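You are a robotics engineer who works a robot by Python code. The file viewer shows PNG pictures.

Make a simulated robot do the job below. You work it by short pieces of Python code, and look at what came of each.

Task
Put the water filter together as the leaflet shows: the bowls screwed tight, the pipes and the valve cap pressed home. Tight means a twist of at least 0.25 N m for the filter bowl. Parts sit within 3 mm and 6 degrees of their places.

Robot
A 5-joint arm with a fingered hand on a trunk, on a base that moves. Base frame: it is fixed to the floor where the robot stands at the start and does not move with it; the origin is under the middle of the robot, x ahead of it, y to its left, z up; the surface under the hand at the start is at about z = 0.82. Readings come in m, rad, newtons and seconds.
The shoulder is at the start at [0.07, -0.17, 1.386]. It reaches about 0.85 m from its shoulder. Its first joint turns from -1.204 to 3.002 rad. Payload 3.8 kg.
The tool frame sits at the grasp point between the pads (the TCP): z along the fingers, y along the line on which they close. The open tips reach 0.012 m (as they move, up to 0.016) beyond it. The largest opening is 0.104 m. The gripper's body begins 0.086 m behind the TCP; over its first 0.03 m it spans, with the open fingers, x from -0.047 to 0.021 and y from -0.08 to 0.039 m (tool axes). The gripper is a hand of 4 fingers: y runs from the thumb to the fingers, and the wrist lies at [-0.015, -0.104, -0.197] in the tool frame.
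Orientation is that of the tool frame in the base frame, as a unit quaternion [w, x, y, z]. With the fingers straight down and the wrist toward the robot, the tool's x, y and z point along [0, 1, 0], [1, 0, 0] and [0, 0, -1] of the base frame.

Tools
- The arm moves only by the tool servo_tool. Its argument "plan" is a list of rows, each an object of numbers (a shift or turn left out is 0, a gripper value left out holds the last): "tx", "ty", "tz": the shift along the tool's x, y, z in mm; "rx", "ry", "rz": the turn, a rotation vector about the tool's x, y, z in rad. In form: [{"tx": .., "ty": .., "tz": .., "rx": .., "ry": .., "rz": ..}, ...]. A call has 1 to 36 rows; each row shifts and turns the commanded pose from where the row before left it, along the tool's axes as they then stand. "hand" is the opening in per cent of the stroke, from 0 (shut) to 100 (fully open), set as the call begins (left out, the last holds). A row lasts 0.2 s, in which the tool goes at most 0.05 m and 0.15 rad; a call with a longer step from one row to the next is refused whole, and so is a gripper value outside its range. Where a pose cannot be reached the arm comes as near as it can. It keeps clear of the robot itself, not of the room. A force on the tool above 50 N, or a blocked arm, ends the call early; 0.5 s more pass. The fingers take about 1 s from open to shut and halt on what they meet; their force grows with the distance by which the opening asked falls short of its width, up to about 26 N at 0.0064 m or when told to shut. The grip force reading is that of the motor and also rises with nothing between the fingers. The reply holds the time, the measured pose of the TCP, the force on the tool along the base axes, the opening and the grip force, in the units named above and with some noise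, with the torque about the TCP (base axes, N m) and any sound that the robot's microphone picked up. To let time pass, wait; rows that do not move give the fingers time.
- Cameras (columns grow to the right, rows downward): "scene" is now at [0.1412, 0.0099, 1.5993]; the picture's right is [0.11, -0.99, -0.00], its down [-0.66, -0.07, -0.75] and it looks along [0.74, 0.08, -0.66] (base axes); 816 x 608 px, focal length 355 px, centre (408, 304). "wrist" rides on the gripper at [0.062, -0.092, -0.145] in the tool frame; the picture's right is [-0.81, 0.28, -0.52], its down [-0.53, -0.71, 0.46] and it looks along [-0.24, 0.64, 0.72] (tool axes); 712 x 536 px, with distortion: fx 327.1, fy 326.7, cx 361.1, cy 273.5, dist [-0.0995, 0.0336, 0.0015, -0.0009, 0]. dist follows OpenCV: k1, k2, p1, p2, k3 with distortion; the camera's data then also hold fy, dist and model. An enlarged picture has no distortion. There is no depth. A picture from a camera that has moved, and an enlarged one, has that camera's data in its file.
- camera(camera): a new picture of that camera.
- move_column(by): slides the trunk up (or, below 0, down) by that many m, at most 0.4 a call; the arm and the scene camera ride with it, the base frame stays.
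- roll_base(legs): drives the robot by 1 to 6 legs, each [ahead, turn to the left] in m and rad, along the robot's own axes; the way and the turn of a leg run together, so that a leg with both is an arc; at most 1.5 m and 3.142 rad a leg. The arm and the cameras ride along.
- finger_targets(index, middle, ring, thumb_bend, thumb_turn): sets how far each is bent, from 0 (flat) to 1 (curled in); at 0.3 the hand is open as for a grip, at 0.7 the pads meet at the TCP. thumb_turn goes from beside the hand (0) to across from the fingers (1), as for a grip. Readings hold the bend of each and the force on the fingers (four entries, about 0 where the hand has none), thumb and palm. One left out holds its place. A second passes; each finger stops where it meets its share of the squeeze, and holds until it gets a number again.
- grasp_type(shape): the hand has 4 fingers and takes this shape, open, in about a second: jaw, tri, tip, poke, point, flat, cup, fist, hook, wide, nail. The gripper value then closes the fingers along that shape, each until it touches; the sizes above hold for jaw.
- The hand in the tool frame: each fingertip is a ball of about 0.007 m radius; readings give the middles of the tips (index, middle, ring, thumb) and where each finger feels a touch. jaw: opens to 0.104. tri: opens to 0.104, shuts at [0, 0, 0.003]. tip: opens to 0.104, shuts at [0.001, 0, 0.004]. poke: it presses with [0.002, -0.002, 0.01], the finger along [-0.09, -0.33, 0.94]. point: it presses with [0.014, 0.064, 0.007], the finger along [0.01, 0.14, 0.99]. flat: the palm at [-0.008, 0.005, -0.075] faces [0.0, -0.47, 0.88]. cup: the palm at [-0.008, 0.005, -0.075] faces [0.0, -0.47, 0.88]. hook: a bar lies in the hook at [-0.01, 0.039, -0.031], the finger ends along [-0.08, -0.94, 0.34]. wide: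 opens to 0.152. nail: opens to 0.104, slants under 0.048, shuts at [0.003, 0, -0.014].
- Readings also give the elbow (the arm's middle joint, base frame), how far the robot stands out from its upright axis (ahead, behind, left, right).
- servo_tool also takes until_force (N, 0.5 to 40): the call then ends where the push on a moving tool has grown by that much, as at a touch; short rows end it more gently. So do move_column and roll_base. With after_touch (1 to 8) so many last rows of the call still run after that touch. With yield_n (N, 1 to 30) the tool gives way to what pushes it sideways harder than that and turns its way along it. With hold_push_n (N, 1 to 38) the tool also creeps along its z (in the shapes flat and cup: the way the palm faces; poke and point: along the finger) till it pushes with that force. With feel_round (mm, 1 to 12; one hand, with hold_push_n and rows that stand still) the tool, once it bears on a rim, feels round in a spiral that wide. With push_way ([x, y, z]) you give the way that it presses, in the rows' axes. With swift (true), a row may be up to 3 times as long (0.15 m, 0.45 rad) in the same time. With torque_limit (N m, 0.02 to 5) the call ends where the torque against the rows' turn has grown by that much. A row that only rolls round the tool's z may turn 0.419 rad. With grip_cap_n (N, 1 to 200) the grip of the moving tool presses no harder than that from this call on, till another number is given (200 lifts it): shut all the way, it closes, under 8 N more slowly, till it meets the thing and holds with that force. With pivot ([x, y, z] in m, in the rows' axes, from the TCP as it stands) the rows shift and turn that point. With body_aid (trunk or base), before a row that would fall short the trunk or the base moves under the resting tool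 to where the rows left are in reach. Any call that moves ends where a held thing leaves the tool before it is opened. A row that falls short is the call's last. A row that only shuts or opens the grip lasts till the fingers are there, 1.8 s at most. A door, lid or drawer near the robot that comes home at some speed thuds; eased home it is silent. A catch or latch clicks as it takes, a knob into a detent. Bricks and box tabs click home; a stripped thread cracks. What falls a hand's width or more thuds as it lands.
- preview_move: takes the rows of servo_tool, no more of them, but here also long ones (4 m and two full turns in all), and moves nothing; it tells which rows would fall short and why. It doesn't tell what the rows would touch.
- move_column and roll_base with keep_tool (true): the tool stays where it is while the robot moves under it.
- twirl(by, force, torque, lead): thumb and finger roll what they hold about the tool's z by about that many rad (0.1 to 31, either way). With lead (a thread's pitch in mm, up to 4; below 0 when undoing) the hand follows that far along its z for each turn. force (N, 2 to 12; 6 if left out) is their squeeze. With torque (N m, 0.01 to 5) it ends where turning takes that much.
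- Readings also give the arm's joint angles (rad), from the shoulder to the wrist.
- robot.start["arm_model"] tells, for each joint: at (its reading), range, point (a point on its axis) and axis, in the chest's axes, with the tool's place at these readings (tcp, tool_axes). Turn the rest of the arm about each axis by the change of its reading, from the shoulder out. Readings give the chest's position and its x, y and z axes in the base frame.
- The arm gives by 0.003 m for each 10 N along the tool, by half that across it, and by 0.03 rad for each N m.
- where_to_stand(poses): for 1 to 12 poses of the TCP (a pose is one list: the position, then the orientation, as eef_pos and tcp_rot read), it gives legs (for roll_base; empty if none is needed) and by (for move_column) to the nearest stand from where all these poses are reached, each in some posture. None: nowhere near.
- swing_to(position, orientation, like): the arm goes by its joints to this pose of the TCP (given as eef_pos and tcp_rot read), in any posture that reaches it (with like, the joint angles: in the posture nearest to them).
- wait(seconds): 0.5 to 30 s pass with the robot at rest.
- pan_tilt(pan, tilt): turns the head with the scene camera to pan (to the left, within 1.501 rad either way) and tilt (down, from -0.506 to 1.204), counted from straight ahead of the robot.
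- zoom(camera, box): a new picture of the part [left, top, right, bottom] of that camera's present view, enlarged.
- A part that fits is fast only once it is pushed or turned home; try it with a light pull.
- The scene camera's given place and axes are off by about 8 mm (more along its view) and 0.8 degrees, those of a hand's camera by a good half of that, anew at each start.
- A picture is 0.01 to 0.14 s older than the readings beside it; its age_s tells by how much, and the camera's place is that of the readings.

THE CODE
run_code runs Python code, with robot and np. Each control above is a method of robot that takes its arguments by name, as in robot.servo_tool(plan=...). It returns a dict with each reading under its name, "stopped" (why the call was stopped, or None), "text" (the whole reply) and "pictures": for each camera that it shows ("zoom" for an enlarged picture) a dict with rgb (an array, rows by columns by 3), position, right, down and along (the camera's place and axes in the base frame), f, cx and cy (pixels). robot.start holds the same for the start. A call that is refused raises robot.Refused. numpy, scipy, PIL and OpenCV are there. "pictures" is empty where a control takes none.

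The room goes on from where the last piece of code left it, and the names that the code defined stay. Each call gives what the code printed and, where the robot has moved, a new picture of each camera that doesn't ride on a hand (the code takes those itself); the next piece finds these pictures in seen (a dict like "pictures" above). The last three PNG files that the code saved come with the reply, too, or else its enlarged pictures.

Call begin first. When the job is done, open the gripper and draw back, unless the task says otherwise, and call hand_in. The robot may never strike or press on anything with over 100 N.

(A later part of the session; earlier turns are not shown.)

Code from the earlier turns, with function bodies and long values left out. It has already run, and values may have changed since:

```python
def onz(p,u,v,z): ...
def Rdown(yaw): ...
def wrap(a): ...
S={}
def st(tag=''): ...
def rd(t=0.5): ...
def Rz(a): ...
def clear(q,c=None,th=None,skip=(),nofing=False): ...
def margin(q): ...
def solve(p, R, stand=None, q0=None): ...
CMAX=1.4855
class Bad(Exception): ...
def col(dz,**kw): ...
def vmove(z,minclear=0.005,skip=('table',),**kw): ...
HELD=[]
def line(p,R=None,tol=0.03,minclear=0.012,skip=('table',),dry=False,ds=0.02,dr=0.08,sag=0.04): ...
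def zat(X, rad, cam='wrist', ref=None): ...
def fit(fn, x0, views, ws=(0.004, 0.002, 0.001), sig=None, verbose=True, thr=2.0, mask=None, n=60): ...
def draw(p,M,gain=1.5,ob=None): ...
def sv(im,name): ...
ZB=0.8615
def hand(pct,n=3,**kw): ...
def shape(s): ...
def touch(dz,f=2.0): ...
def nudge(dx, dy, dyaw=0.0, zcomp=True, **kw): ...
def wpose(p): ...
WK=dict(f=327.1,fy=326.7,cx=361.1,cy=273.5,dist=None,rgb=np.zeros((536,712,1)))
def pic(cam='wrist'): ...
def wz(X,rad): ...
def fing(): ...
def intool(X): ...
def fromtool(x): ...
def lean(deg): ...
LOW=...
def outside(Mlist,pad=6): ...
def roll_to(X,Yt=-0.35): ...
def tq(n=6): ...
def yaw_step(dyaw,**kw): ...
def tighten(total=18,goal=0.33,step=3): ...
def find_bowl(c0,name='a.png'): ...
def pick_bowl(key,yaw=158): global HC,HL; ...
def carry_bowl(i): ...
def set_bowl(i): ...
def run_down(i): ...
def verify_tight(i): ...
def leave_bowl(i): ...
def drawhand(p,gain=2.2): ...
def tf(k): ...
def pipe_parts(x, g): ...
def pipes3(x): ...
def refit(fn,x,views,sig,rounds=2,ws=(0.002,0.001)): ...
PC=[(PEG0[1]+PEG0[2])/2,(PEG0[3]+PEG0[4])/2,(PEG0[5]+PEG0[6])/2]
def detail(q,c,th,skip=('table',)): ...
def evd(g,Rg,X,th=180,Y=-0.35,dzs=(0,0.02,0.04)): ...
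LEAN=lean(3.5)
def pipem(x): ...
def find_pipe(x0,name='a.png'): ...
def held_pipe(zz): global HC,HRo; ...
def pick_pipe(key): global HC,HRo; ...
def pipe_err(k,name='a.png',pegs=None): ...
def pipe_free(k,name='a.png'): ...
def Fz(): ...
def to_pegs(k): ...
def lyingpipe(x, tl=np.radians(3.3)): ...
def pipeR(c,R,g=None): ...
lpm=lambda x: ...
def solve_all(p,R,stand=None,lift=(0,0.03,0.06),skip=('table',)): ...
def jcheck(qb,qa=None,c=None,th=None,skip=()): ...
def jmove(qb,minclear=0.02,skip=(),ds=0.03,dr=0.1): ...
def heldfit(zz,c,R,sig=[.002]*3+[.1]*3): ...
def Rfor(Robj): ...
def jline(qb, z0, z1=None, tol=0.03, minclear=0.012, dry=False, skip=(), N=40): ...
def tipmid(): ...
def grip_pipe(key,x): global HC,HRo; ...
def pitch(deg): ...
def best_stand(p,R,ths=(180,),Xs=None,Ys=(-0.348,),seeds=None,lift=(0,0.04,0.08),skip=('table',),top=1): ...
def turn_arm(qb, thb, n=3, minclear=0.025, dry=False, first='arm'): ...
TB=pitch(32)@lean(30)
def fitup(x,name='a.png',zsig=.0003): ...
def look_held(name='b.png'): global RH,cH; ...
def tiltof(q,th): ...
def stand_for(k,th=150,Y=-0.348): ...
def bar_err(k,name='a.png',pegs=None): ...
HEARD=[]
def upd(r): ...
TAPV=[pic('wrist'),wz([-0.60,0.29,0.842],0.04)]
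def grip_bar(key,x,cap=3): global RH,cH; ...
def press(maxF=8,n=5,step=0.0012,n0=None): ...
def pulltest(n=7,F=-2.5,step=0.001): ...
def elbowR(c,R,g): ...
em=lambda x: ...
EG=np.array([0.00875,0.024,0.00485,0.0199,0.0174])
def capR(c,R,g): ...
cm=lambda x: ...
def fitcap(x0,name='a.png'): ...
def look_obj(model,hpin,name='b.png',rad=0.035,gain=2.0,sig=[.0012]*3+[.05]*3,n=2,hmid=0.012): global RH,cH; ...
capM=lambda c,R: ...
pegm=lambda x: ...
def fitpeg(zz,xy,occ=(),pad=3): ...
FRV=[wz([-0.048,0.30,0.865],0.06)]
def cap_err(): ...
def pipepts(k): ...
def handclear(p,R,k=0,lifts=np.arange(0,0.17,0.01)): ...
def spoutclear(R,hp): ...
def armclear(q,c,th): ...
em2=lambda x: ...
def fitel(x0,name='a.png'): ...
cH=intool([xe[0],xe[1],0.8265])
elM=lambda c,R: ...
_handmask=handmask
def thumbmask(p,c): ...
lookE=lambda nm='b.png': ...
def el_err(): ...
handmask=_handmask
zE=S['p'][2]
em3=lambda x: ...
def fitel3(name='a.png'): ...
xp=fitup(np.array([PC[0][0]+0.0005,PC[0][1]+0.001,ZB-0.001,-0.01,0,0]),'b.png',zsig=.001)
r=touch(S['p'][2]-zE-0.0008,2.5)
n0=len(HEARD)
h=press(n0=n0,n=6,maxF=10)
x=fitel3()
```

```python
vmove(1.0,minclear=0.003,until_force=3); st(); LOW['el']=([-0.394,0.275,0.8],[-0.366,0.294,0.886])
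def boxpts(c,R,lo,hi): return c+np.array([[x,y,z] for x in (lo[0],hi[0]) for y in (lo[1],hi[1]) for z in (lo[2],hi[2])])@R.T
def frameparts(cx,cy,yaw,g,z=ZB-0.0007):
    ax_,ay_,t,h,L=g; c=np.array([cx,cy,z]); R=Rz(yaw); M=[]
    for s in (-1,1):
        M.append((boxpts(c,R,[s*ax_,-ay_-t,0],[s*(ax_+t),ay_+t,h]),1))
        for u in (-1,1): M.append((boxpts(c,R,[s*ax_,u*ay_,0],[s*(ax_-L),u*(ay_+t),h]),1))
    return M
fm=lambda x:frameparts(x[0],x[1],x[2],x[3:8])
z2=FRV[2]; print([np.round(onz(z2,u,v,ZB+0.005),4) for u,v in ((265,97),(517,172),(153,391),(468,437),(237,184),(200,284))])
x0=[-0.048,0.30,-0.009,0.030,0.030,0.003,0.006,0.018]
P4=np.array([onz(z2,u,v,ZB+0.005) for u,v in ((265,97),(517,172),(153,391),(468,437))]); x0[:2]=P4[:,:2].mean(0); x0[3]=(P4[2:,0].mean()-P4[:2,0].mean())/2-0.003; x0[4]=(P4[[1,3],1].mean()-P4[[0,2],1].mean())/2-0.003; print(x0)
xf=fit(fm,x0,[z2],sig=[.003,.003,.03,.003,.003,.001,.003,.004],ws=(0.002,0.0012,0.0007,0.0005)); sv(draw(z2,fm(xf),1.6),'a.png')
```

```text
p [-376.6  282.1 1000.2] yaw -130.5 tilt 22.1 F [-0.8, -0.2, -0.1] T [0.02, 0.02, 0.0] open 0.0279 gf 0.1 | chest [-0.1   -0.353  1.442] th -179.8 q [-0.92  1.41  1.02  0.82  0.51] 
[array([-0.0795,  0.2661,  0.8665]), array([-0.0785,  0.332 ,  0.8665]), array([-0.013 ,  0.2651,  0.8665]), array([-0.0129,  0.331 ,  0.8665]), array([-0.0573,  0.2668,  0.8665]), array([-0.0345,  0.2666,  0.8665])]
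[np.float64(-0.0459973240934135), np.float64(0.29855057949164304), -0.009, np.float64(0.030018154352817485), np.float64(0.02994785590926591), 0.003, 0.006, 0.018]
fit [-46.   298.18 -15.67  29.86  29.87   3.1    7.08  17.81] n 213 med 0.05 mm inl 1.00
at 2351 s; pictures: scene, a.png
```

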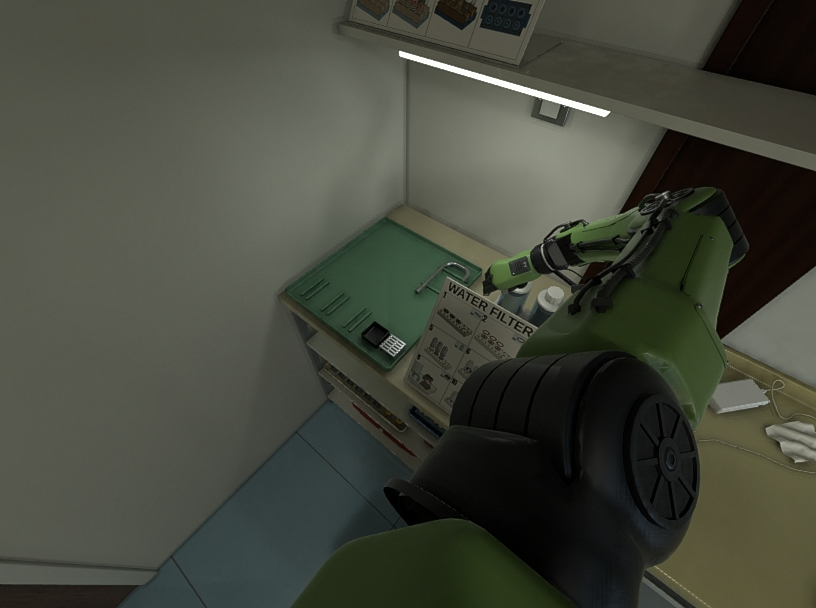

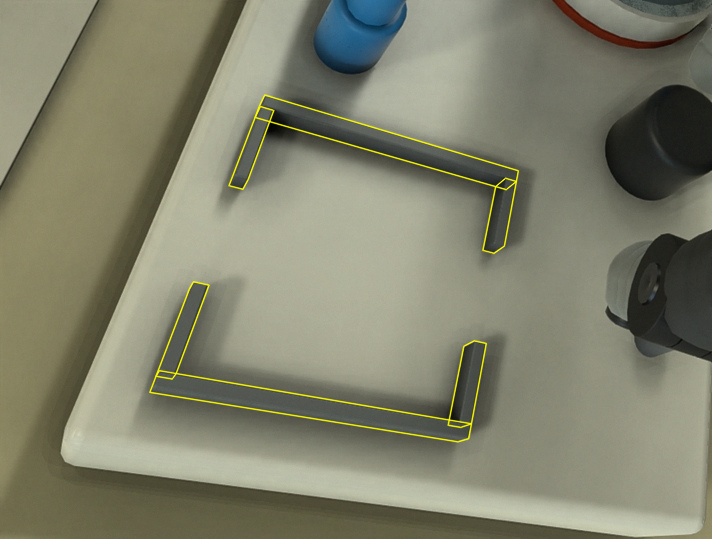

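```python
FG=xf[3:8].copy(); FC=xf[:3].copy()
print(line((S['c'][0]-0.32,0.27,1.03),Rdown(np.pi)@LEAN,minclear=0.008)); roll_to(-0.36); rd(); st()
print(line((-0.63,0.14,0.97),Rdown(np.pi))); vmove(0.925,minclear=0.012); rd(); st()
DV=[wz([-0.562,0.082,0.84],0.06)]; sv(np.clip(DV[0]['rgb']*1.5,0,255).astype(np.uint8),'a.png')
DV.append(wz([-0.593,0.082,0.84],0.04)); sv(np.clip(DV[1]['rgb']*2.5,0,255).astype(np.uint8),'b.png')
sc=pic('scene'); DV.append(zat([-0.562,0.082,0.84],0.075,'scene',sc)); sv(np.clip(DV[2]['rgb']*1.6,0,255).astype(np.uint8),'c.png')
```

```text
(0.0227, 'tall', 12)
 p [-664.4  275.1 1030. ] yaw 179.6 tilt 3.4 F [-0.25, 0.09, 0.0] T [-0.01, -0.03, -0.01] open 0.0279 gf 0.0 | chest [-0.351 -0.351  1.484] th 179.7 q [-0.92  1.48  1.24  0.28  1.44] 
(0.0569, 'leaf', 26)
 p [-632.1  138.4  925.2] yaw 179.8 tilt 0.2 F [0.08, -0.16, 0.6] T [0.03, 0.03, -0.01] open 0.0279 gf 0.0 | chest [-0.351 -0.35   1.434] th 179.7 q [-0.93  1.28  1.65 -0.08  1.28]
at 2366 s; pictures: scene, a.png, b.png, c.png
```

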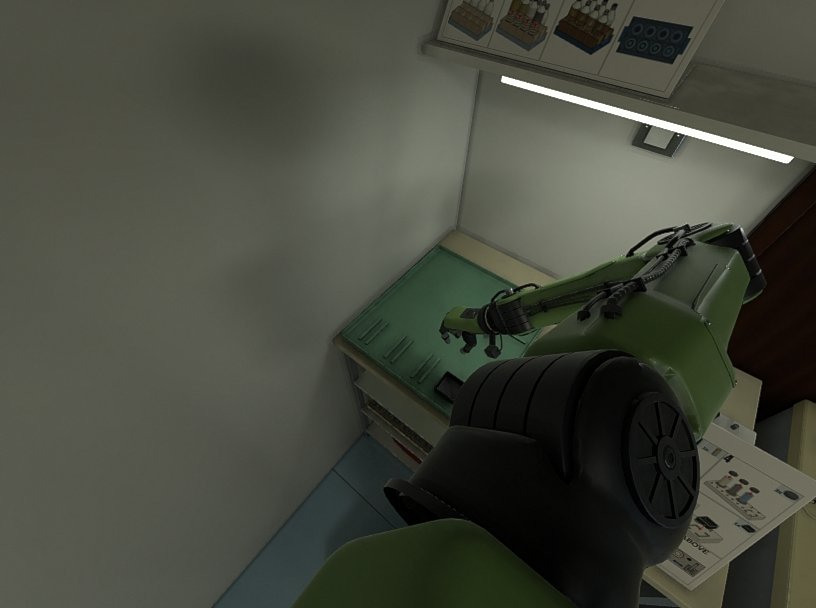

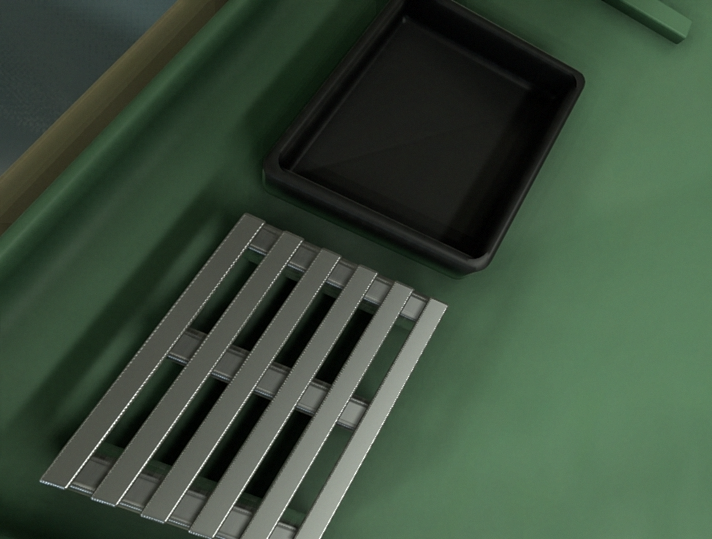

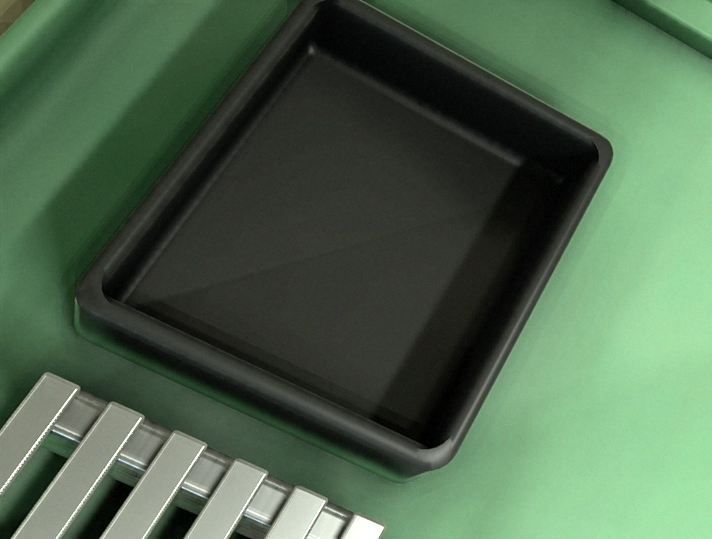

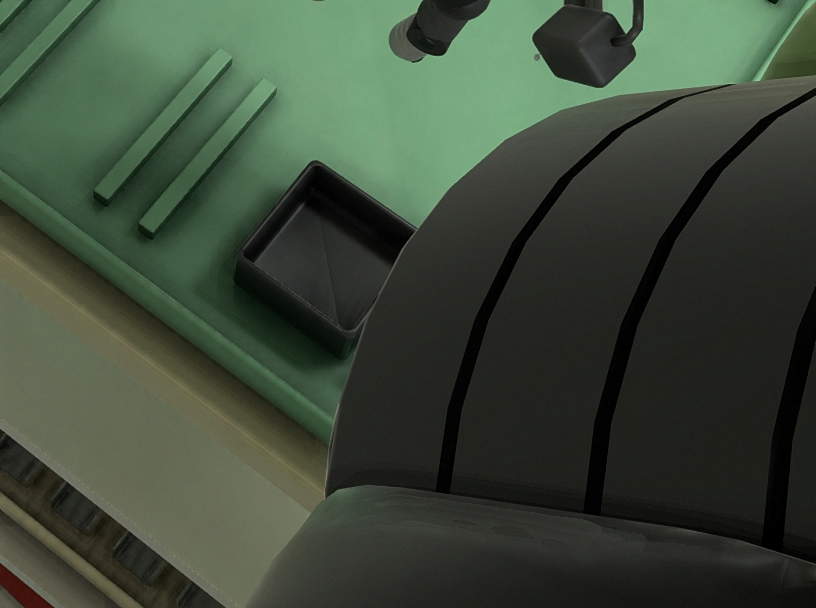

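```python
DV.append(wz([-0.531,0.082,0.84],0.04))
for P,yw,ln in (((-0.62,0.16,0.885),215,15),((-0.60,0.20,0.875),225,22)):
    try:
        print(line(P,Rdown(np.radians(yw))@lean(ln))); rd(); st()
        DV.append(wz([-0.562,0.082,0.84],0.065))
    except Bad as e: print(e)
sv(np.clip(DV[3]['rgb']*1.4,0,255).astype(np.uint8),'a.png')
for k,n in ((4,'b.png'),(5,'c.png')):
    if len(DV)>k: sv(np.clip(DV[k]['rgb']*1.8,0,255).astype(np.uint8),n)
```

```text
clearance (-0.0105, 'leaf', 28)
clearance (-0.019, 'leaf', 28)
at 2366 s; pictures: a.png
```

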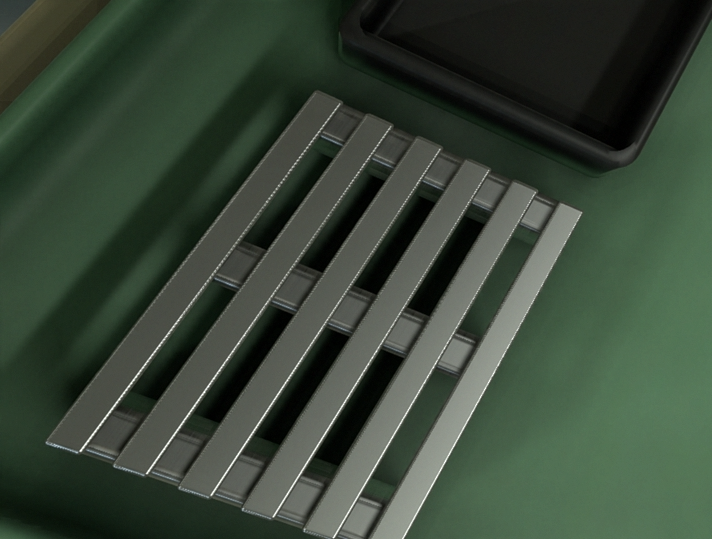

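```python
ref=wpose(WK); camp=intool(ref['position']); camR=np.array([S['R'].T@ref[k] for k in ('right','down','along')]); print(camp)
G0=np.array([-0.545,0.082,0.84]); res=[]
for yw in (120,135,150,200,225,250,270):
  for tn,tl in (('0',np.eye(3)),('l20',lean(20)),('l-20',lean(-20)),('TB',TB)):
    R=Rdown(np.radians(yw))@tl
    for X in (-0.68,-0.63,-0.58,-0.54):
      for Y in (0.08,0.14,0.2,0.26):
        p=np.array([X,Y,0.885]); cp=p+R@camp; d=G0-cp; v=camR@(R.T@d); u=v[:2]/v[2]
        if v[2]<0 or abs(u[0])>0.8 or abs(u[1])>0.55 or (u[0]>-0.25 and u[1]>-0.4): continue
        ob=np.degrees(np.arccos(-d[2]/np.linalg.norm(d)))
        if ob<28: continue
        s=solve(p,R,q0=S['q'])
        if s is None or margin(s[0])<0.04 or s[1]>CMAX: continue
        c_=clear(s[0],[*S['c'][:2],s[1]],skip=('table',))
        if c_[0]>0.015: res.append((round(ob),round(np.linalg.norm(d),2),yw,tn,X,Y,c_,np.round(d,2)))
res.sort(key=lambda b:-b[0]+100*b[1])
for r_ in res[:8]: print(r_)
```

```text
[ 0.0637 -0.0973 -0.1408]
(60, np.float64(0.31), 250, 'l20', -0.54, 0.26, (0.0188, 'tall', 28), array([-0.14, -0.23, -0.16]))
(58, np.float64(0.3), 250, 'l20', -0.58, 0.26, (0.0211, 'low', 12), array([-0.1 , -0.23, -0.16]))
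(49, np.float64(0.24), 250, 'l20', -0.63, 0.2, (0.0479, 'leaf', 31), array([-0.05, -0.17, -0.16]))
(45, np.float64(0.22), 270, 'l20', -0.68, 0.14, (0.0577, 'low', 0), array([ 0.03, -0.16, -0.16]))
(49, np.float64(0.29), 225, '0', -0.58, 0.26, (0.0209, 'low', 12), array([-0.08, -0.2 , -0.19]))
(48, np.float64(0.28), 225, '0', -0.63, 0.26, (0.0209, 'low', 12), array([-0.03, -0.2 , -0.19]))
(46, np.float64(0.27), 200, '0', -0.54, 0.26, (0.021, 'low', 12), array([-0.12, -0.15, -0.19]))
(50, np.float64(0.31), 225, 'l-20', -0.63, 0.26, (0.018, 'leaf', 37), array([ 0.01, -0.24, -0.2 ]))
at 2366 s; pictures: none, as the robot has not moved
```

```python
print(line((-0.66,0.20,0.925),Rdown(np.radians(200)))); print(line((-0.63,0.20,0.885),Rdown(np.radians(250))@lean(20))); rd(); st()
DV.append(wz([-0.562,0.082,0.84],0.065)); DV.append(wz([-0.531,0.082,0.84],0.04)); DV.append(wz([-0.593,0.082,0.84],0.042))
sv(np.clip(DV[4]['rgb']*1.8,0,255).astype(np.uint8),'a.png'); sv(np.clip(DV[5]['rgb']*1.6,0,255).astype(np.uint8),'b.png'); sv(np.clip(DV[6]['rgb']*2.2,0,255).astype(np.uint8),'c.png')
TAPV.append(pic('wrist'))
```

```text
(0.0333, 'leaf', 29)
(0.0326, 'leaf', 28)
 p [-630.   199.3  884.9] yaw -109.9 tilt 19.7 F [-0.05, 0.08, 0.22] T [0.02, -0.01, 0.0] open 0.0279 gf 0.1 | chest [-0.351 -0.35   1.335] th 179.7 q [-1.05  1.53  1.24  0.83  0.32]
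at 2375 s; pictures: scene, a.png, b.png, c.png
```

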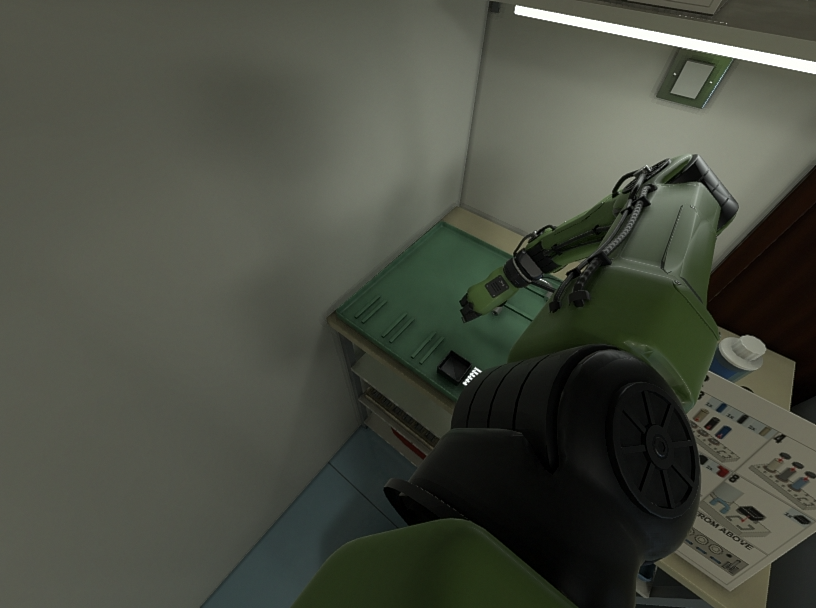

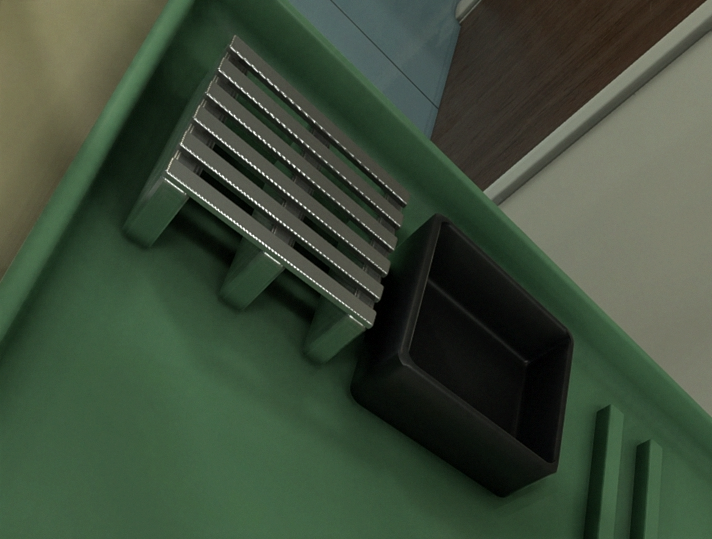

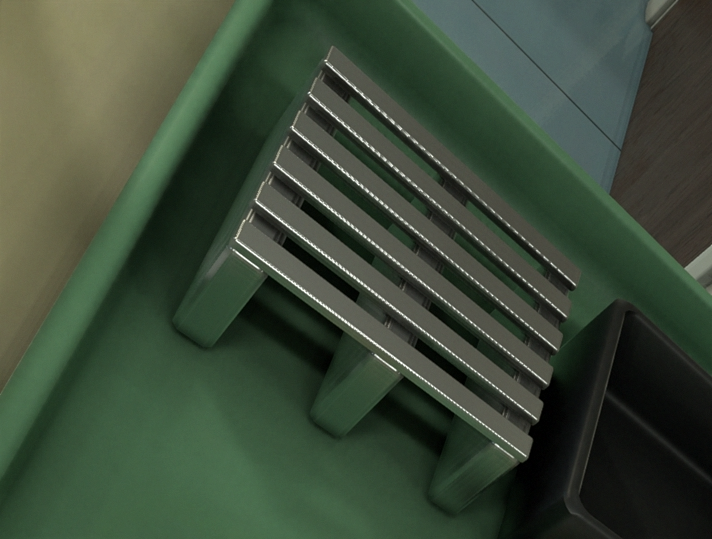

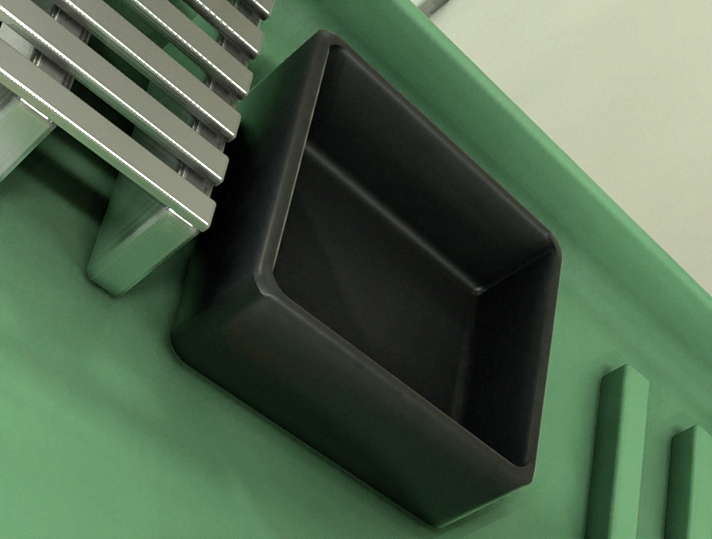

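```python
def tri2(p1,a,p2,b):
    o=[p1['position'],p2['position']]; d=[onz(p1,*a,0)-o[0],onz(p2,*b,0)-o[1]]; d=[v/np.linalg.norm(v) for v in d]
    t=np.linalg.lstsq(np.c_[d[0],-d[1]],o[1]-o[0],rcond=None)[0]; A=o[0]+t[0]*d[0]; B=o[1]+t[1]*d[1]; return np.round((A+B)/2*1000,1),round(np.linalg.norm(A-B)*1000,1)
for n,a,b in (('A',(318,91),(581,279)),('B',(582,212),(531,450)),('C',(47,443),(333,46))): print(n,tri2(DV[3],a,DV[5],b))
for n,a,b in (('in1',(598,152),(527,466)),('in2',(441,447),(274,274)),('in3',(104,292),(331,44))): print(n,tri2(DV[1],a,DV[6],b))
def rbox(c,R,a,b,z0,z1,rc):
    P=[[sx*(a-rc)+rc*np.cos(t)*sx,sy*(b-rc)+rc*np.sin(t)*sy,z] for sx in (-1,1) for sy in (-1,1) for t in np.linspace(0,np.pi/2,4) for z in (z0,z1)]
    return c+np.array(P)@R.T
dripR=lambda c,R,g:[(rbox(c,R,g[0],g[1],0,g[2],0.0025),1)]
dm=lambda x:dripR(np.array([x[0],x[1],0.8265]),Rz(x[2]),x[3:6])
gocc=[(rbox(np.array([-0.531,0.082,0.8265]),np.eye(3),0.027,0.027,0,0.027,0.001),1)]
for v in (1,6):
    xd=fit(dm,[-0.593,0.082,0,0.029,0.029,0.024],[DV[v]],sig=[.005,.005,.1,.002,.002,.003],ws=(0.004,0.002,0.001,0.0006),mask=outside(gocc,4),n=120); sv(draw(DV[v],dm(xd),2),'a.png' if v==1 else 'b.png')
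```

```text
A (array([-561.9,   54.3,  848.7]), np.float64(2.1))
B (array([-560.3,  103.1,  851.1]), np.float64(1.3))
C (array([-511.8,   53.6,  850.3]), np.float64(1.2))
in1 (array([-623.5,  105.7,  849.9]), np.float64(1.9))
in2 (array([-571.7,  105. ,  850.8]), np.float64(0.2))
in3 (array([-572.5,   53.6,  849.7]), np.float64(1.0))
fit [-594.28   80.53  -13.07   31.02   27.1    24.48] n 86 med 0.05 mm inl 0.99
fit [-597.04   79.85  -17.85   29.64   28.06   23.51] n 82 med 0.05 mm inl 0.98
at 2375 s; pictures: a.png, b.png
```

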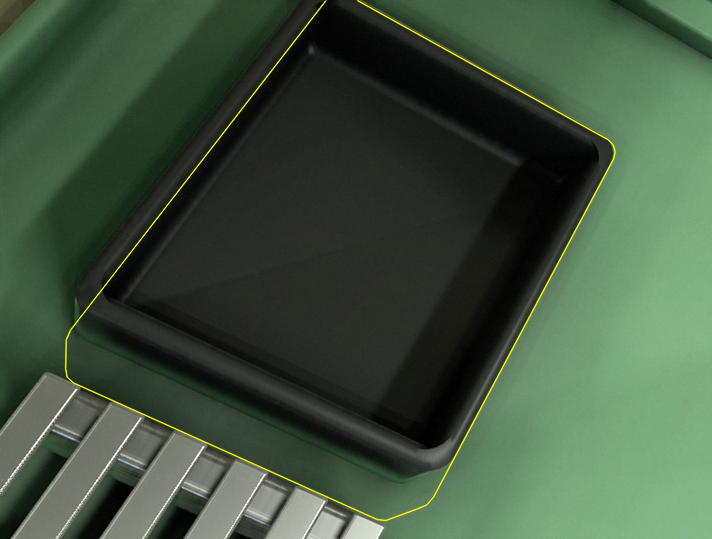

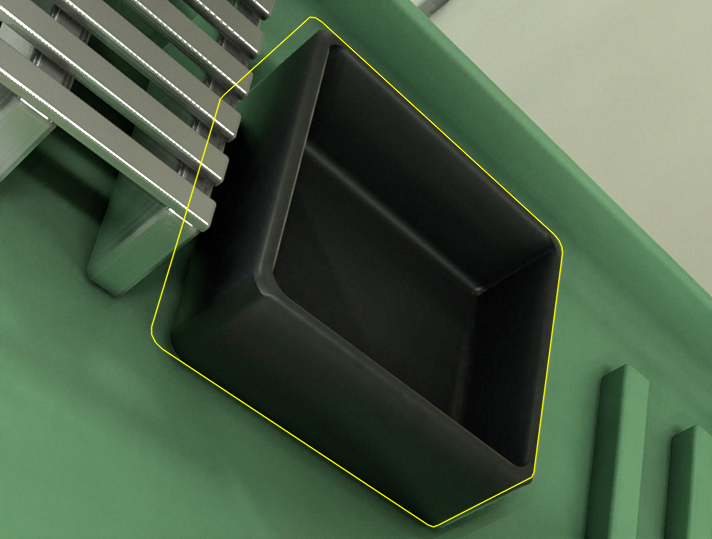

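```python
dm=lambda x:dripR(np.array([x[0],x[1],0.8265]),Rz(x[2]),[x[3],x[3],x[4]])
gocc=[(rbox(np.array([-0.5365,0.0785,0.8265]),np.eye(3),0.025,0.025,0,0.024,0.001),1)]
XD=[]
for v,x0 in ((1,[-0.5970,0.0790]),(6,[-0.5985,0.0798])):
    xd=fit(dm,[*x0,-0.015,0.0284,0.0237],[DV[v]],sig=[.003,.003,.05,.001,.001],ws=(0.0015,0.001,0.0006),mask=outside(gocc,4),n=120,thr=1); sv(draw(DV[v],dm(xd),2),'a.png' if v==1 else 'b.png'); XD.append(xd)
def grateR(c,R,g,legs=False):
    a,b,h,wd,t=g; M=[]
    for k in range(6):
        y=(-b+wd/2)+(2*b-wd)*k/5; M.append((boxpts(c,R,[-a,y-wd/2,h-t],[a,y+wd/2,h]),0))
    return M
gm=lambda x:grateR(np.array([x[0],x[1],0.8265]),Rz(x[2]),[x[3],x[4],0.0237,x[5],0.0015])
xg=fit(gm,[-0.5362,0.0783,-0.015,0.0248,0.0247,0.0048],[DV[3]],sig=[.003,.003,.05,.001,.001,.001],ws=(0.001,0.0007,0.0005),n=50); sv(draw(DV[3],gm(xg),1.5),'c.png')
```

```text
fit [-597.19   79.24  -14.13   28.5    23.73] n 86 med 0.02 mm inl 0.98
fit [-598.51   79.69  -15.47   28.28   23.38] n 100 med 0.11 mm inl 0.98
fit [-535.66   78.07  -13.1    24.87   24.77    4.67] n 277 med 0.06 mm inl 1.00
at 2375 s; pictures: a.png, b.png, c.png
```

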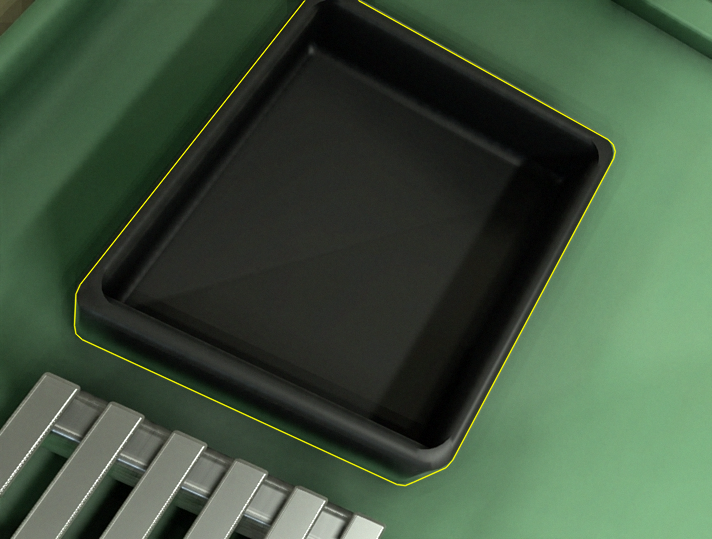

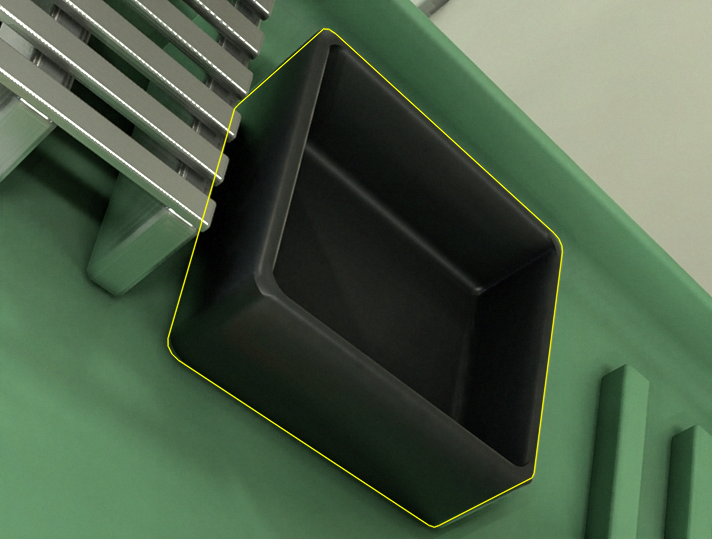

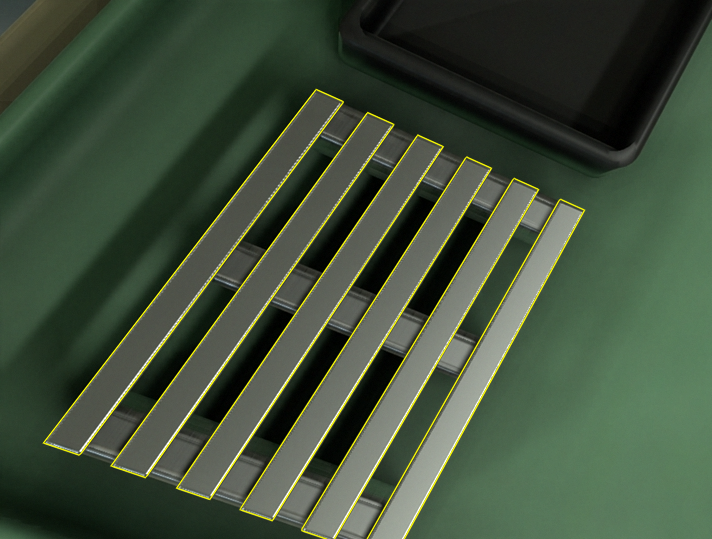

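```python
DG=np.array([0.02845,0.02845,0.0236]); GG=np.array([0.0248,0.0248,0.0237,0.0047,0.0015])
bd=LOW.pop('drip'); bg=LOW.pop('grate'); SDU=[np.array([-0.93,1.28,1.65,-0.08,1.28])]
print('wall',best_stand([-0.6247,0.0794,0.845],Rdown(np.radians(179)),seeds=SDU,top=2))
hand(58,5)
print('span',best_stand([-0.635,0.085,0.846],Rdown(np.radians(179)),seeds=SDU,top=2))
print('frame',best_stand([-0.046,0.298,0.881],Rdown(np.radians(179)),seeds=SDU,top=2,lift=(0,0.03,0.06)))
for ln in (0,8,14,20):
    print(ln,'grate',best_stand([-0.5357,0.0781,0.85],Rdown(np.radians(179))@lean(ln),seeds=SDU,Ys=(-0.348,-0.42),lift=(0,0.03,0.06),top=1))
    print('    put',best_stand([-0.046,0.298,0.894],Rdown(np.radians(179))@lean(ln),seeds=SDU,lift=(0,0.03,0.06),top=1))
LOW['drip']=([-0.626,0.051,0.8],[-0.569,0.108,0.8505]); LOW['grate']=([-0.561,0.053,0.8],[-0.510,0.103,0.8505])
```

```text
wall [(np.float64(0.0377), (0.0235, 'leaf', 30), np.float64(-0.16), -0.348, 180, np.float64(1.21), np.float64(0.102), array([-0.93,  2.02,  1.81, -0.25,  2.03])), (np.float64(0.0368), (0.0211, 'leaf', 31), np.float64(-0.2), -0.348, 180, np.float64(1.24), np.float64(0.093), array([-0.93,  1.86,  1.87, -0.31,  1.88]))]
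span [(np.float64(0.038), (0.0258, 'leaf', 31), np.float64(-0.16), -0.348, 180, np.float64(1.21), np.float64(0.105), array([-0.93,  2.04,  1.78, -0.22,  2.06])), (np.float64(0.0371), (0.0212, 'leaf', 31), np.float64(-0.2), -0.348, 180, np.float64(1.24), np.float64(0.096), array([-0.93,  1.89,  1.84, -0.28,  1.91]))]
frame [(np.float64(0.0206), (0.0016, 'low', 1), np.float64(0.134), -0.348, 180, np.float64(1.39), np.float64(0.115), array([-0.92,  1.22,  0.98,  0.58,  1.23])), (np.float64(0.0206), (0.0016, 'low', 1), np.float64(0.174), -0.348, 180, np.float64(1.37), np.float64(0.115), array([-0.92,  1.29,  1.04,  0.52,  1.31]))]
0 grate [(np.float64(0.0007), (-0.0177, 'leaf', 25), np.float64(-0.08), -0.42, 180, np.float64(1.23), np.float64(0.109), array([-0.93,  1.9 ,  1.6 , -0.04,  1.91]))]
    put [(np.float64(0.0211), (0.0021, 'low', 1), np.float64(0.134), -0.348, 180, np.float64(1.4), np.float64(0.115), array([-0.92,  1.22,  0.98,  0.58,  1.23]))]
8 grate [(np.float64(0.0167), (-0.001, 'leaf', 25), np.float64(-0.04), -0.42, 180, np.float64(1.21), np.float64(0.102), array([-0.99,  2.09,  1.6 , -0.17,  2.02]))]
    put [(np.float64(0.0194), (0.001, 'low', 1), np.float64(0.214), -0.348, 180, np.float64(1.38), np.float64(0.109), array([-0.89,  1.33,  1.17,  0.27,  1.25]))]
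14 grate [(np.float64(0.0203), (0.0049, 'leaf', 15), np.float64(-0.08), -0.42, 180, np.float64(1.24), np.float64(0.083), array([-1.01,  2.  ,  1.73, -0.39,  1.88]))]
    put [(np.float64(0.0179), (0.0004, 'low', 1), np.float64(0.374), -0.348, 180, np.float64(1.27), np.float64(0.1), array([-0.96,  1.79,  1.27,  0.09,  1.66]))]
20 grate [(np.float64(0.0208), (0.007, 'leaf', 15), np.float64(-0.12), -0.42, 180, np.float64(1.25), np.float64(0.063), array([-0.99,  1.88,  1.86, -0.59,  1.69]))]
    put [(np.float64(0.0169), (0.0002, 'low', 1), np.float64(0.414), -0.348, 180, np.float64(1.25), np.float64(0.095), array([-1.01,  1.92,  1.28, -0.02,  1.74]))]
at 2377 s; pictures: scene
```

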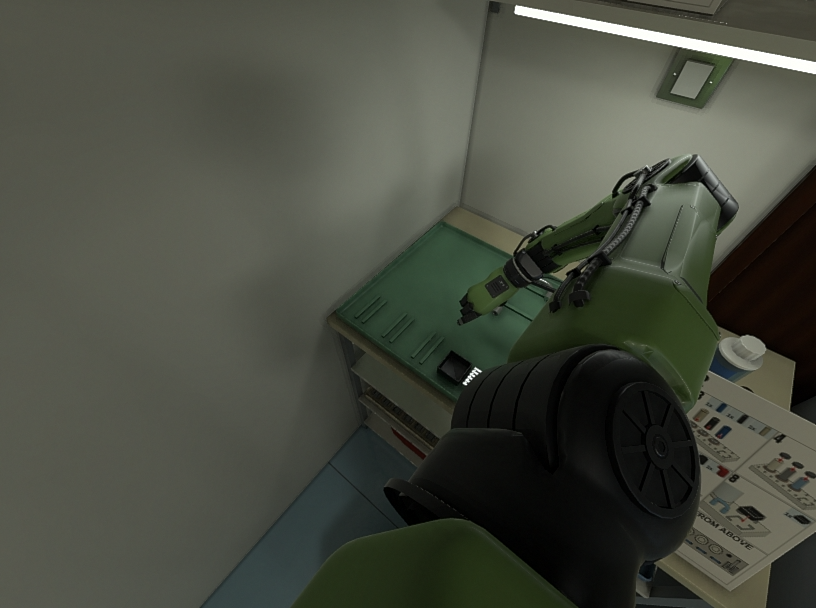

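```python
shape('tri'); hand(20,5); fing()
vmove(0.95); print(line((-0.75,0.17,0.96),Rdown(np.pi))); roll_to(-0.22); rd(); st()
RD=Rdown(np.radians(179.1))
print(line((-0.6247,0.083,0.92),RD)); vmove(0.875,minclear=0.008,until_force=3); rd(); st()
dm2=lambda x:dripR(np.array([x[0],x[1],0.8265]),Rz(x[2]),DG)
def fitdrip(x0,name='a.png',occ=()):
    zz=wz([x0[0],x0[1],0.84],0.05); x=fit(dm2,x0,[zz],sig=[.004,.004,.06],ws=(0.0025,0.0015,0.001,0.0006),mask=lambda p,c_:outside(occ,4)(p,c_)&handmask(p,c_),n=140,thr=1.5); sv(draw(zz,dm2(x),2),name); return x
xd=fitdrip([-0.5975,0.0794,-0.015],occ=gocc)
```

```text
touch None ff [0.0, 0.1, 0.0, 0.1, 0.0, 0.0] tips [[9.0, 18.0, 4.2], [-9.0, 17.0, 4.8], [-25.0, -6.8, -54.9], [0.5, -18.7, 3.4]]
(0.0375, 'leaf', 28)
 p [-620.3  167.7  960.2] yaw -179.9 tilt 0.2 F [0.06, 0.06, 0.17] T [0.01, 0.02, 0.02] open 0.0214 gf 0.0 | chest [-0.219 -0.351  1.379] th 179.9 q [-0.93  1.71  1.58 -0.01  1.7 ] 
(0.0367, 'leaf', 29)
 p [-626.7   82.   872.7] yaw 178.6 tilt 0.2 F [-0.1, 0.33, 0.01] T [0.01, 0.01, 0.03] open 0.0214 gf 0.0 | chest [-0.22  -0.351  1.28 ] th 179.9 q [-0.93  1.78  1.88 -0.32  1.8 ] 
fit [-597.9    78.82  -13.11] n 86 med 0.04 mm inl 1.00
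at 2397 s; pictures: scene, a.png
```

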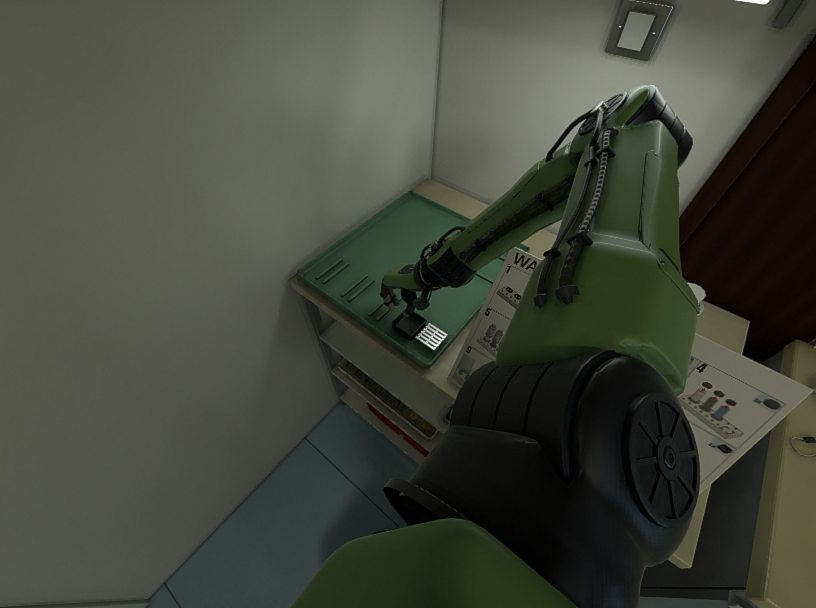

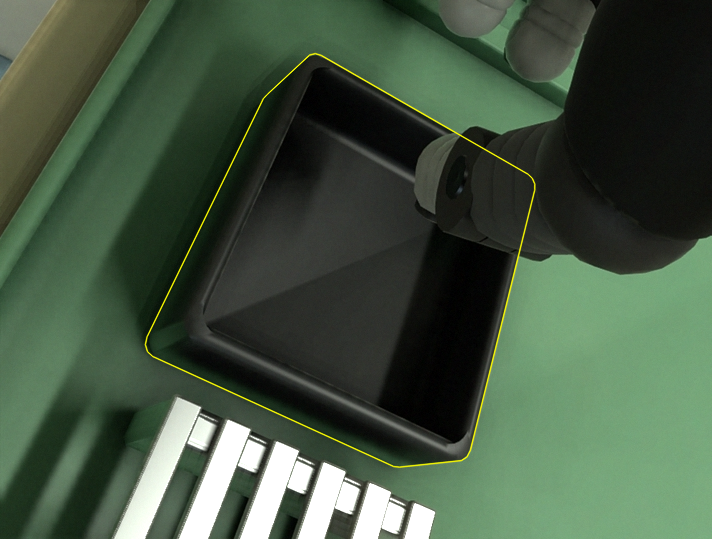

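```python
LOW.pop('drip'); GW=np.array([0,-0.001,0.0038])
tw=np.array([xd[0],xd[1],0])+Rz(xd[2])@[-0.02715,0.005,0]
nudge(*(tw-fromtool(GW))[:2],dyaw=wrap(np.pi+xd[2]-S['yaw'])); r=touch(fromtool(GW)[2]-0.8412,2.0); print(r['stopped']); rd(); st(); fing()
xd=fitdrip(xd,occ=gocc); print('wall in tool',intool(np.array([xd[0],xd[1],0.841])+Rz(xd[2])@[-0.02715,0.005,0])*1000)
hand(0,8,grip_cap_n=10); rd(); st(); fing(); xd=fitdrip(xd,occ=gocc)
cH=intool([xd[0],xd[1],0.8265]); RH=S['R'].T@Rz(xd[2]); pinD=np.array([-0.02715,0.005,fromtool(GW)[2]-0.8265]); col(0.008)
drM=lambda c,R:dripR(c,R,DG)
lookD=lambda nm='b.png':look_obj(drM,pinD,nm,rad=0.05,gain=2,sig=[.0008]*3+[.1]*3)
lookD(); upd(robot.wait(seconds=6)); lookD('c.png'); fing(); st()
```

```text
None
 p [-625.8   84.8  844.3] yaw 179.5 tilt 0.2 F [0.18, -0.19, 0.28] T [0.01, -0.03, 0.02] open 0.0214 gf 0.0 | chest [-0.221 -0.351  1.256] th 179.9 q [-0.92  1.76  1.87 -0.3   1.77] 
  touch None ff [0.0, 0.0, 0.1, 0.1, 0.0, 0.0] tips [[9.0, 18.0, 4.2], [-9.0, 17.0, 4.8], [-25.0, -6.8, -54.9], [0.5, -18.7, 3.4]]
fit [-598.12   79.09  -17.97] n 59 med 0.10 mm inl 0.98
wall in tool [ 0.2519 -0.6707  3.3001]
 p [-626.    85.   844.3] yaw 179.5 tilt 0.2 F [-0.32, 0.25, -0.02] T [0.01, 0.0, 0.02] open 0.0007 gf 9.8 | chest [-0.221 -0.351  1.256] th 179.9 q [-0.92  1.76  1.87 -0.3   1.77] 
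  touch [[0.009, 0.0008, 0.0037], [-0.0093, 0.0011, 0.0035], None, [0.0003, -0.0018, 0.0033]] ff [4.9, 4.1, 0.0, 0.0, 9.0, 0.0] tips [[9.3, 6.5, 4.2], [-8.7, 6.3, 3.3], [-25.6, -5.5, -64.5], [-0.5, -7.0, 2.3]]
fit [-596.8    80.47    5.32] n 65 med 0.05 mm inl 1.00
t 2406 pin in tool [-0.4 -2.   3.8] ZXY [0.4 0.4 0. ] open 0.7 gf 9.2 [[9.3, 6.5, 4.2], [-0.5, -7.0, 2.3]]
t 2412 pin in tool [-0.5 -2.1  3.8] ZXY [-0.3  0.4  0.1] open 1.9 gf 10.1 [[7.9, 6.0, 3.1], [-0.7, -7.3, 1.9]]
  touch [[0.0073, 0.0004, 0.0034], [-0.009, 0.0011, 0.0027], None, [0.0002, -0.0019, 0.0018]] ff [5.5, 3.7, 0.0, 0.0, 9.1, 0.0] tips [[7.9, 6.0, 3.1], [-8.7, 6.3, 3.3], [-25.4, -4.0, -65.7], [-0.7, -7.3, 1.9]]
 p [-625.    84.2  853. ] yaw 179.5 tilt 0.2 F [-0.17, 0.03, -0.32] T [0.05, -0.03, 0.02] open 0.0019 gf 10.1 | chest [-0.221 -0.351  1.263] th 179.9 q [-0.92  1.76  1.87 -0.3   1.77]
at 2412 s; pictures: scene, a.png, b.png, c.png
```

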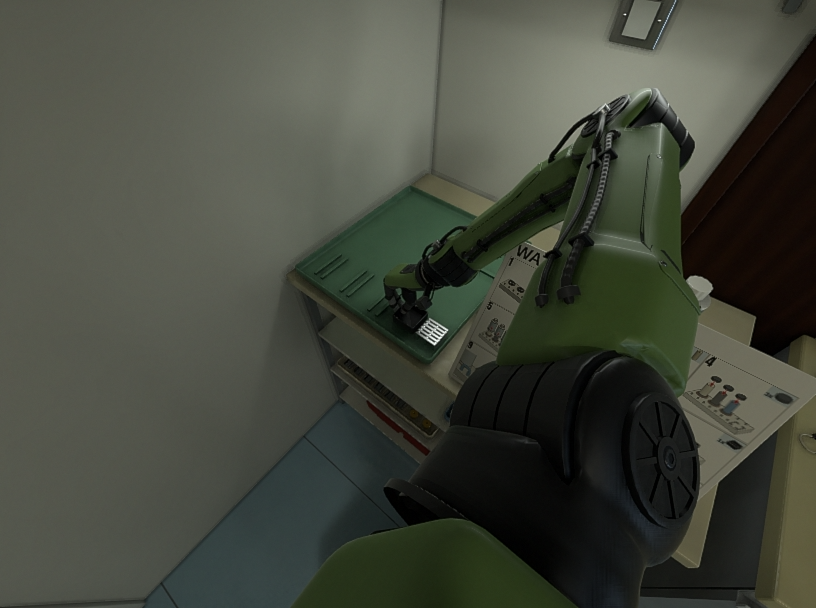

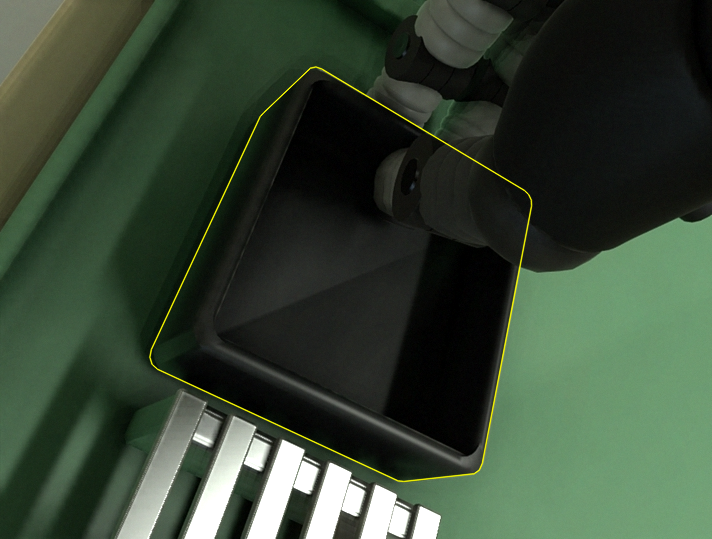

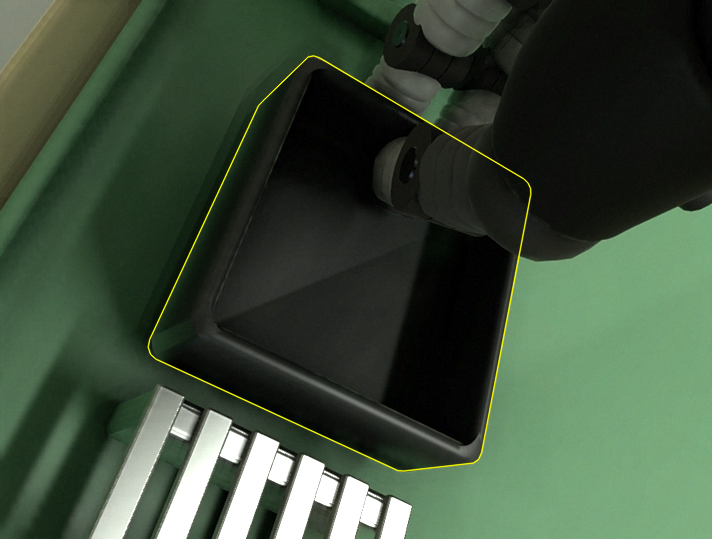

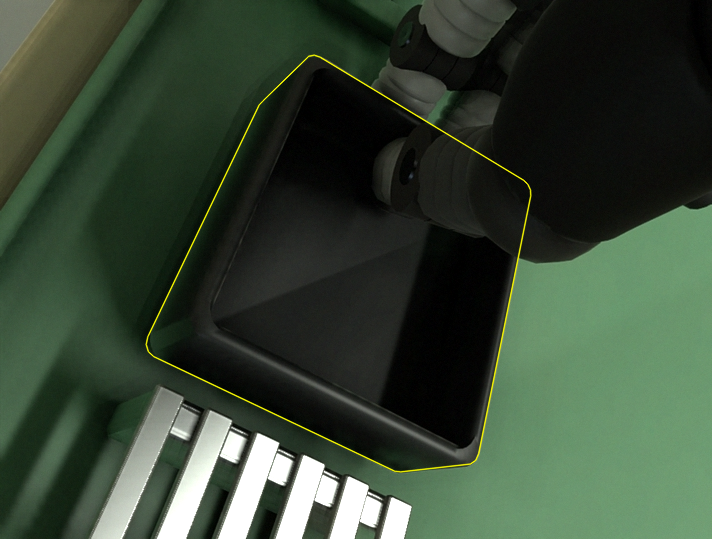

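```python
HELD[:]=[(cH+RH@[sx*0.019,sy*0.019,0.012],0.014) for sx in (-1,1) for sy in (-1,1)]
col(0.06); print(line((-0.63,0.20,0.95),RD)); print(line((-0.58,0.285,1.06),RD)); lookD()
roll_to(0.20); rd(); st()
Rt=Rz(FC[2])@RH.T; pT=np.array([FC[0],FC[1],ZB])-Rt@cH; print(pT)
print(line((pT[0]+0.008,pT[1]-0.004,1.0),Rt)); st()
vmove(0.925,minclear=0.005,until_force=3); rd(); st()
def drip_err():
    c,R=lookD(); M=drM(c,R); zz=wz([FC[0],FC[1],(c[2]+ZB)/2+0.005],0.06); f=lambda x:frameparts(x[0],x[1],x[2],FG)
    x=fit(f,FC,[zz],sig=[.004,.004,.02],ws=(0.002,0.0012,0.0007),mask=lambda p,c_:outside(M,4)(p,c_)&handmask(p,c_),n=60); sv(draw(zz,M+f(x),1.7),'a.png')
    e=x[:2]-c[:2]; ey=wrap(x[2]-np.arctan2(R[1,0],R[0,0])); print('err',e*1000,np.degrees(ey),'above frame %.1f'%((c[2]-ZB-0.0065)*1000)); return e,ey,c
e,ey,c=drip_err()
```

```text
(0.0294, 'leaf', 29)
(0.0521, 'leaf', 28)
t 2427 pin in tool [-0.4 -2.2  3.8] ZXY [0.3 0.6 0.3] open 1.5 gf 10.2 [[9.7, 5.5, 3.4], [-0.4, -8.1, 1.4]]
 p [-157.8  282.2 1060.2] yaw 179.2 tilt 0.1 F [-0.01, 0.5, -0.54] T [0.0, -0.01, 0.0] open 0.0013 gf 10.4 | chest [ 0.206 -0.35   1.464] th -179.9 q [-0.92  1.62  1.17  0.39  1.63] 
[-0.0753  0.3033  0.8793]
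(0.0418, 'tall', 44)
 p [ -67.1  301.8 1001.5] yaw 178.0 tilt 0.3 F [0.7, -0.1, 0.0] T [-0.02, 0.01, 0.01] open 0.0013 gf 10.5 | chest [ 0.205 -0.35   1.456] th -179.9 q [-0.92  1.42  1.07  0.48  1.45] 
 p [-67.9 299.5 924.5] yaw 177.9 tilt 0.2 F [-0.01, -0.27, -0.33] T [0.0, 0.01, 0.01] open 0.0002 gf 9.9 | chest [ 0.205 -0.35   1.381] th -179.9 q [-0.92  1.41  1.08  0.47  1.45] 
t 2439 pin in tool [-0.5 -2.1  3.8] ZXY [-1.3  0.4  0.2] open 0.2 gf 9.6 [[7.6, 5.9, 4.7], [0.4, -6.7, 2.6]]
fit [-47.11 297.19 -16.51] n 105 med 0.11 mm inl 0.98
err [-8.3974  2.868 ] 0.3642793880401406 above frame 38.5
at 2439 s; pictures: scene, b.png, a.png
```

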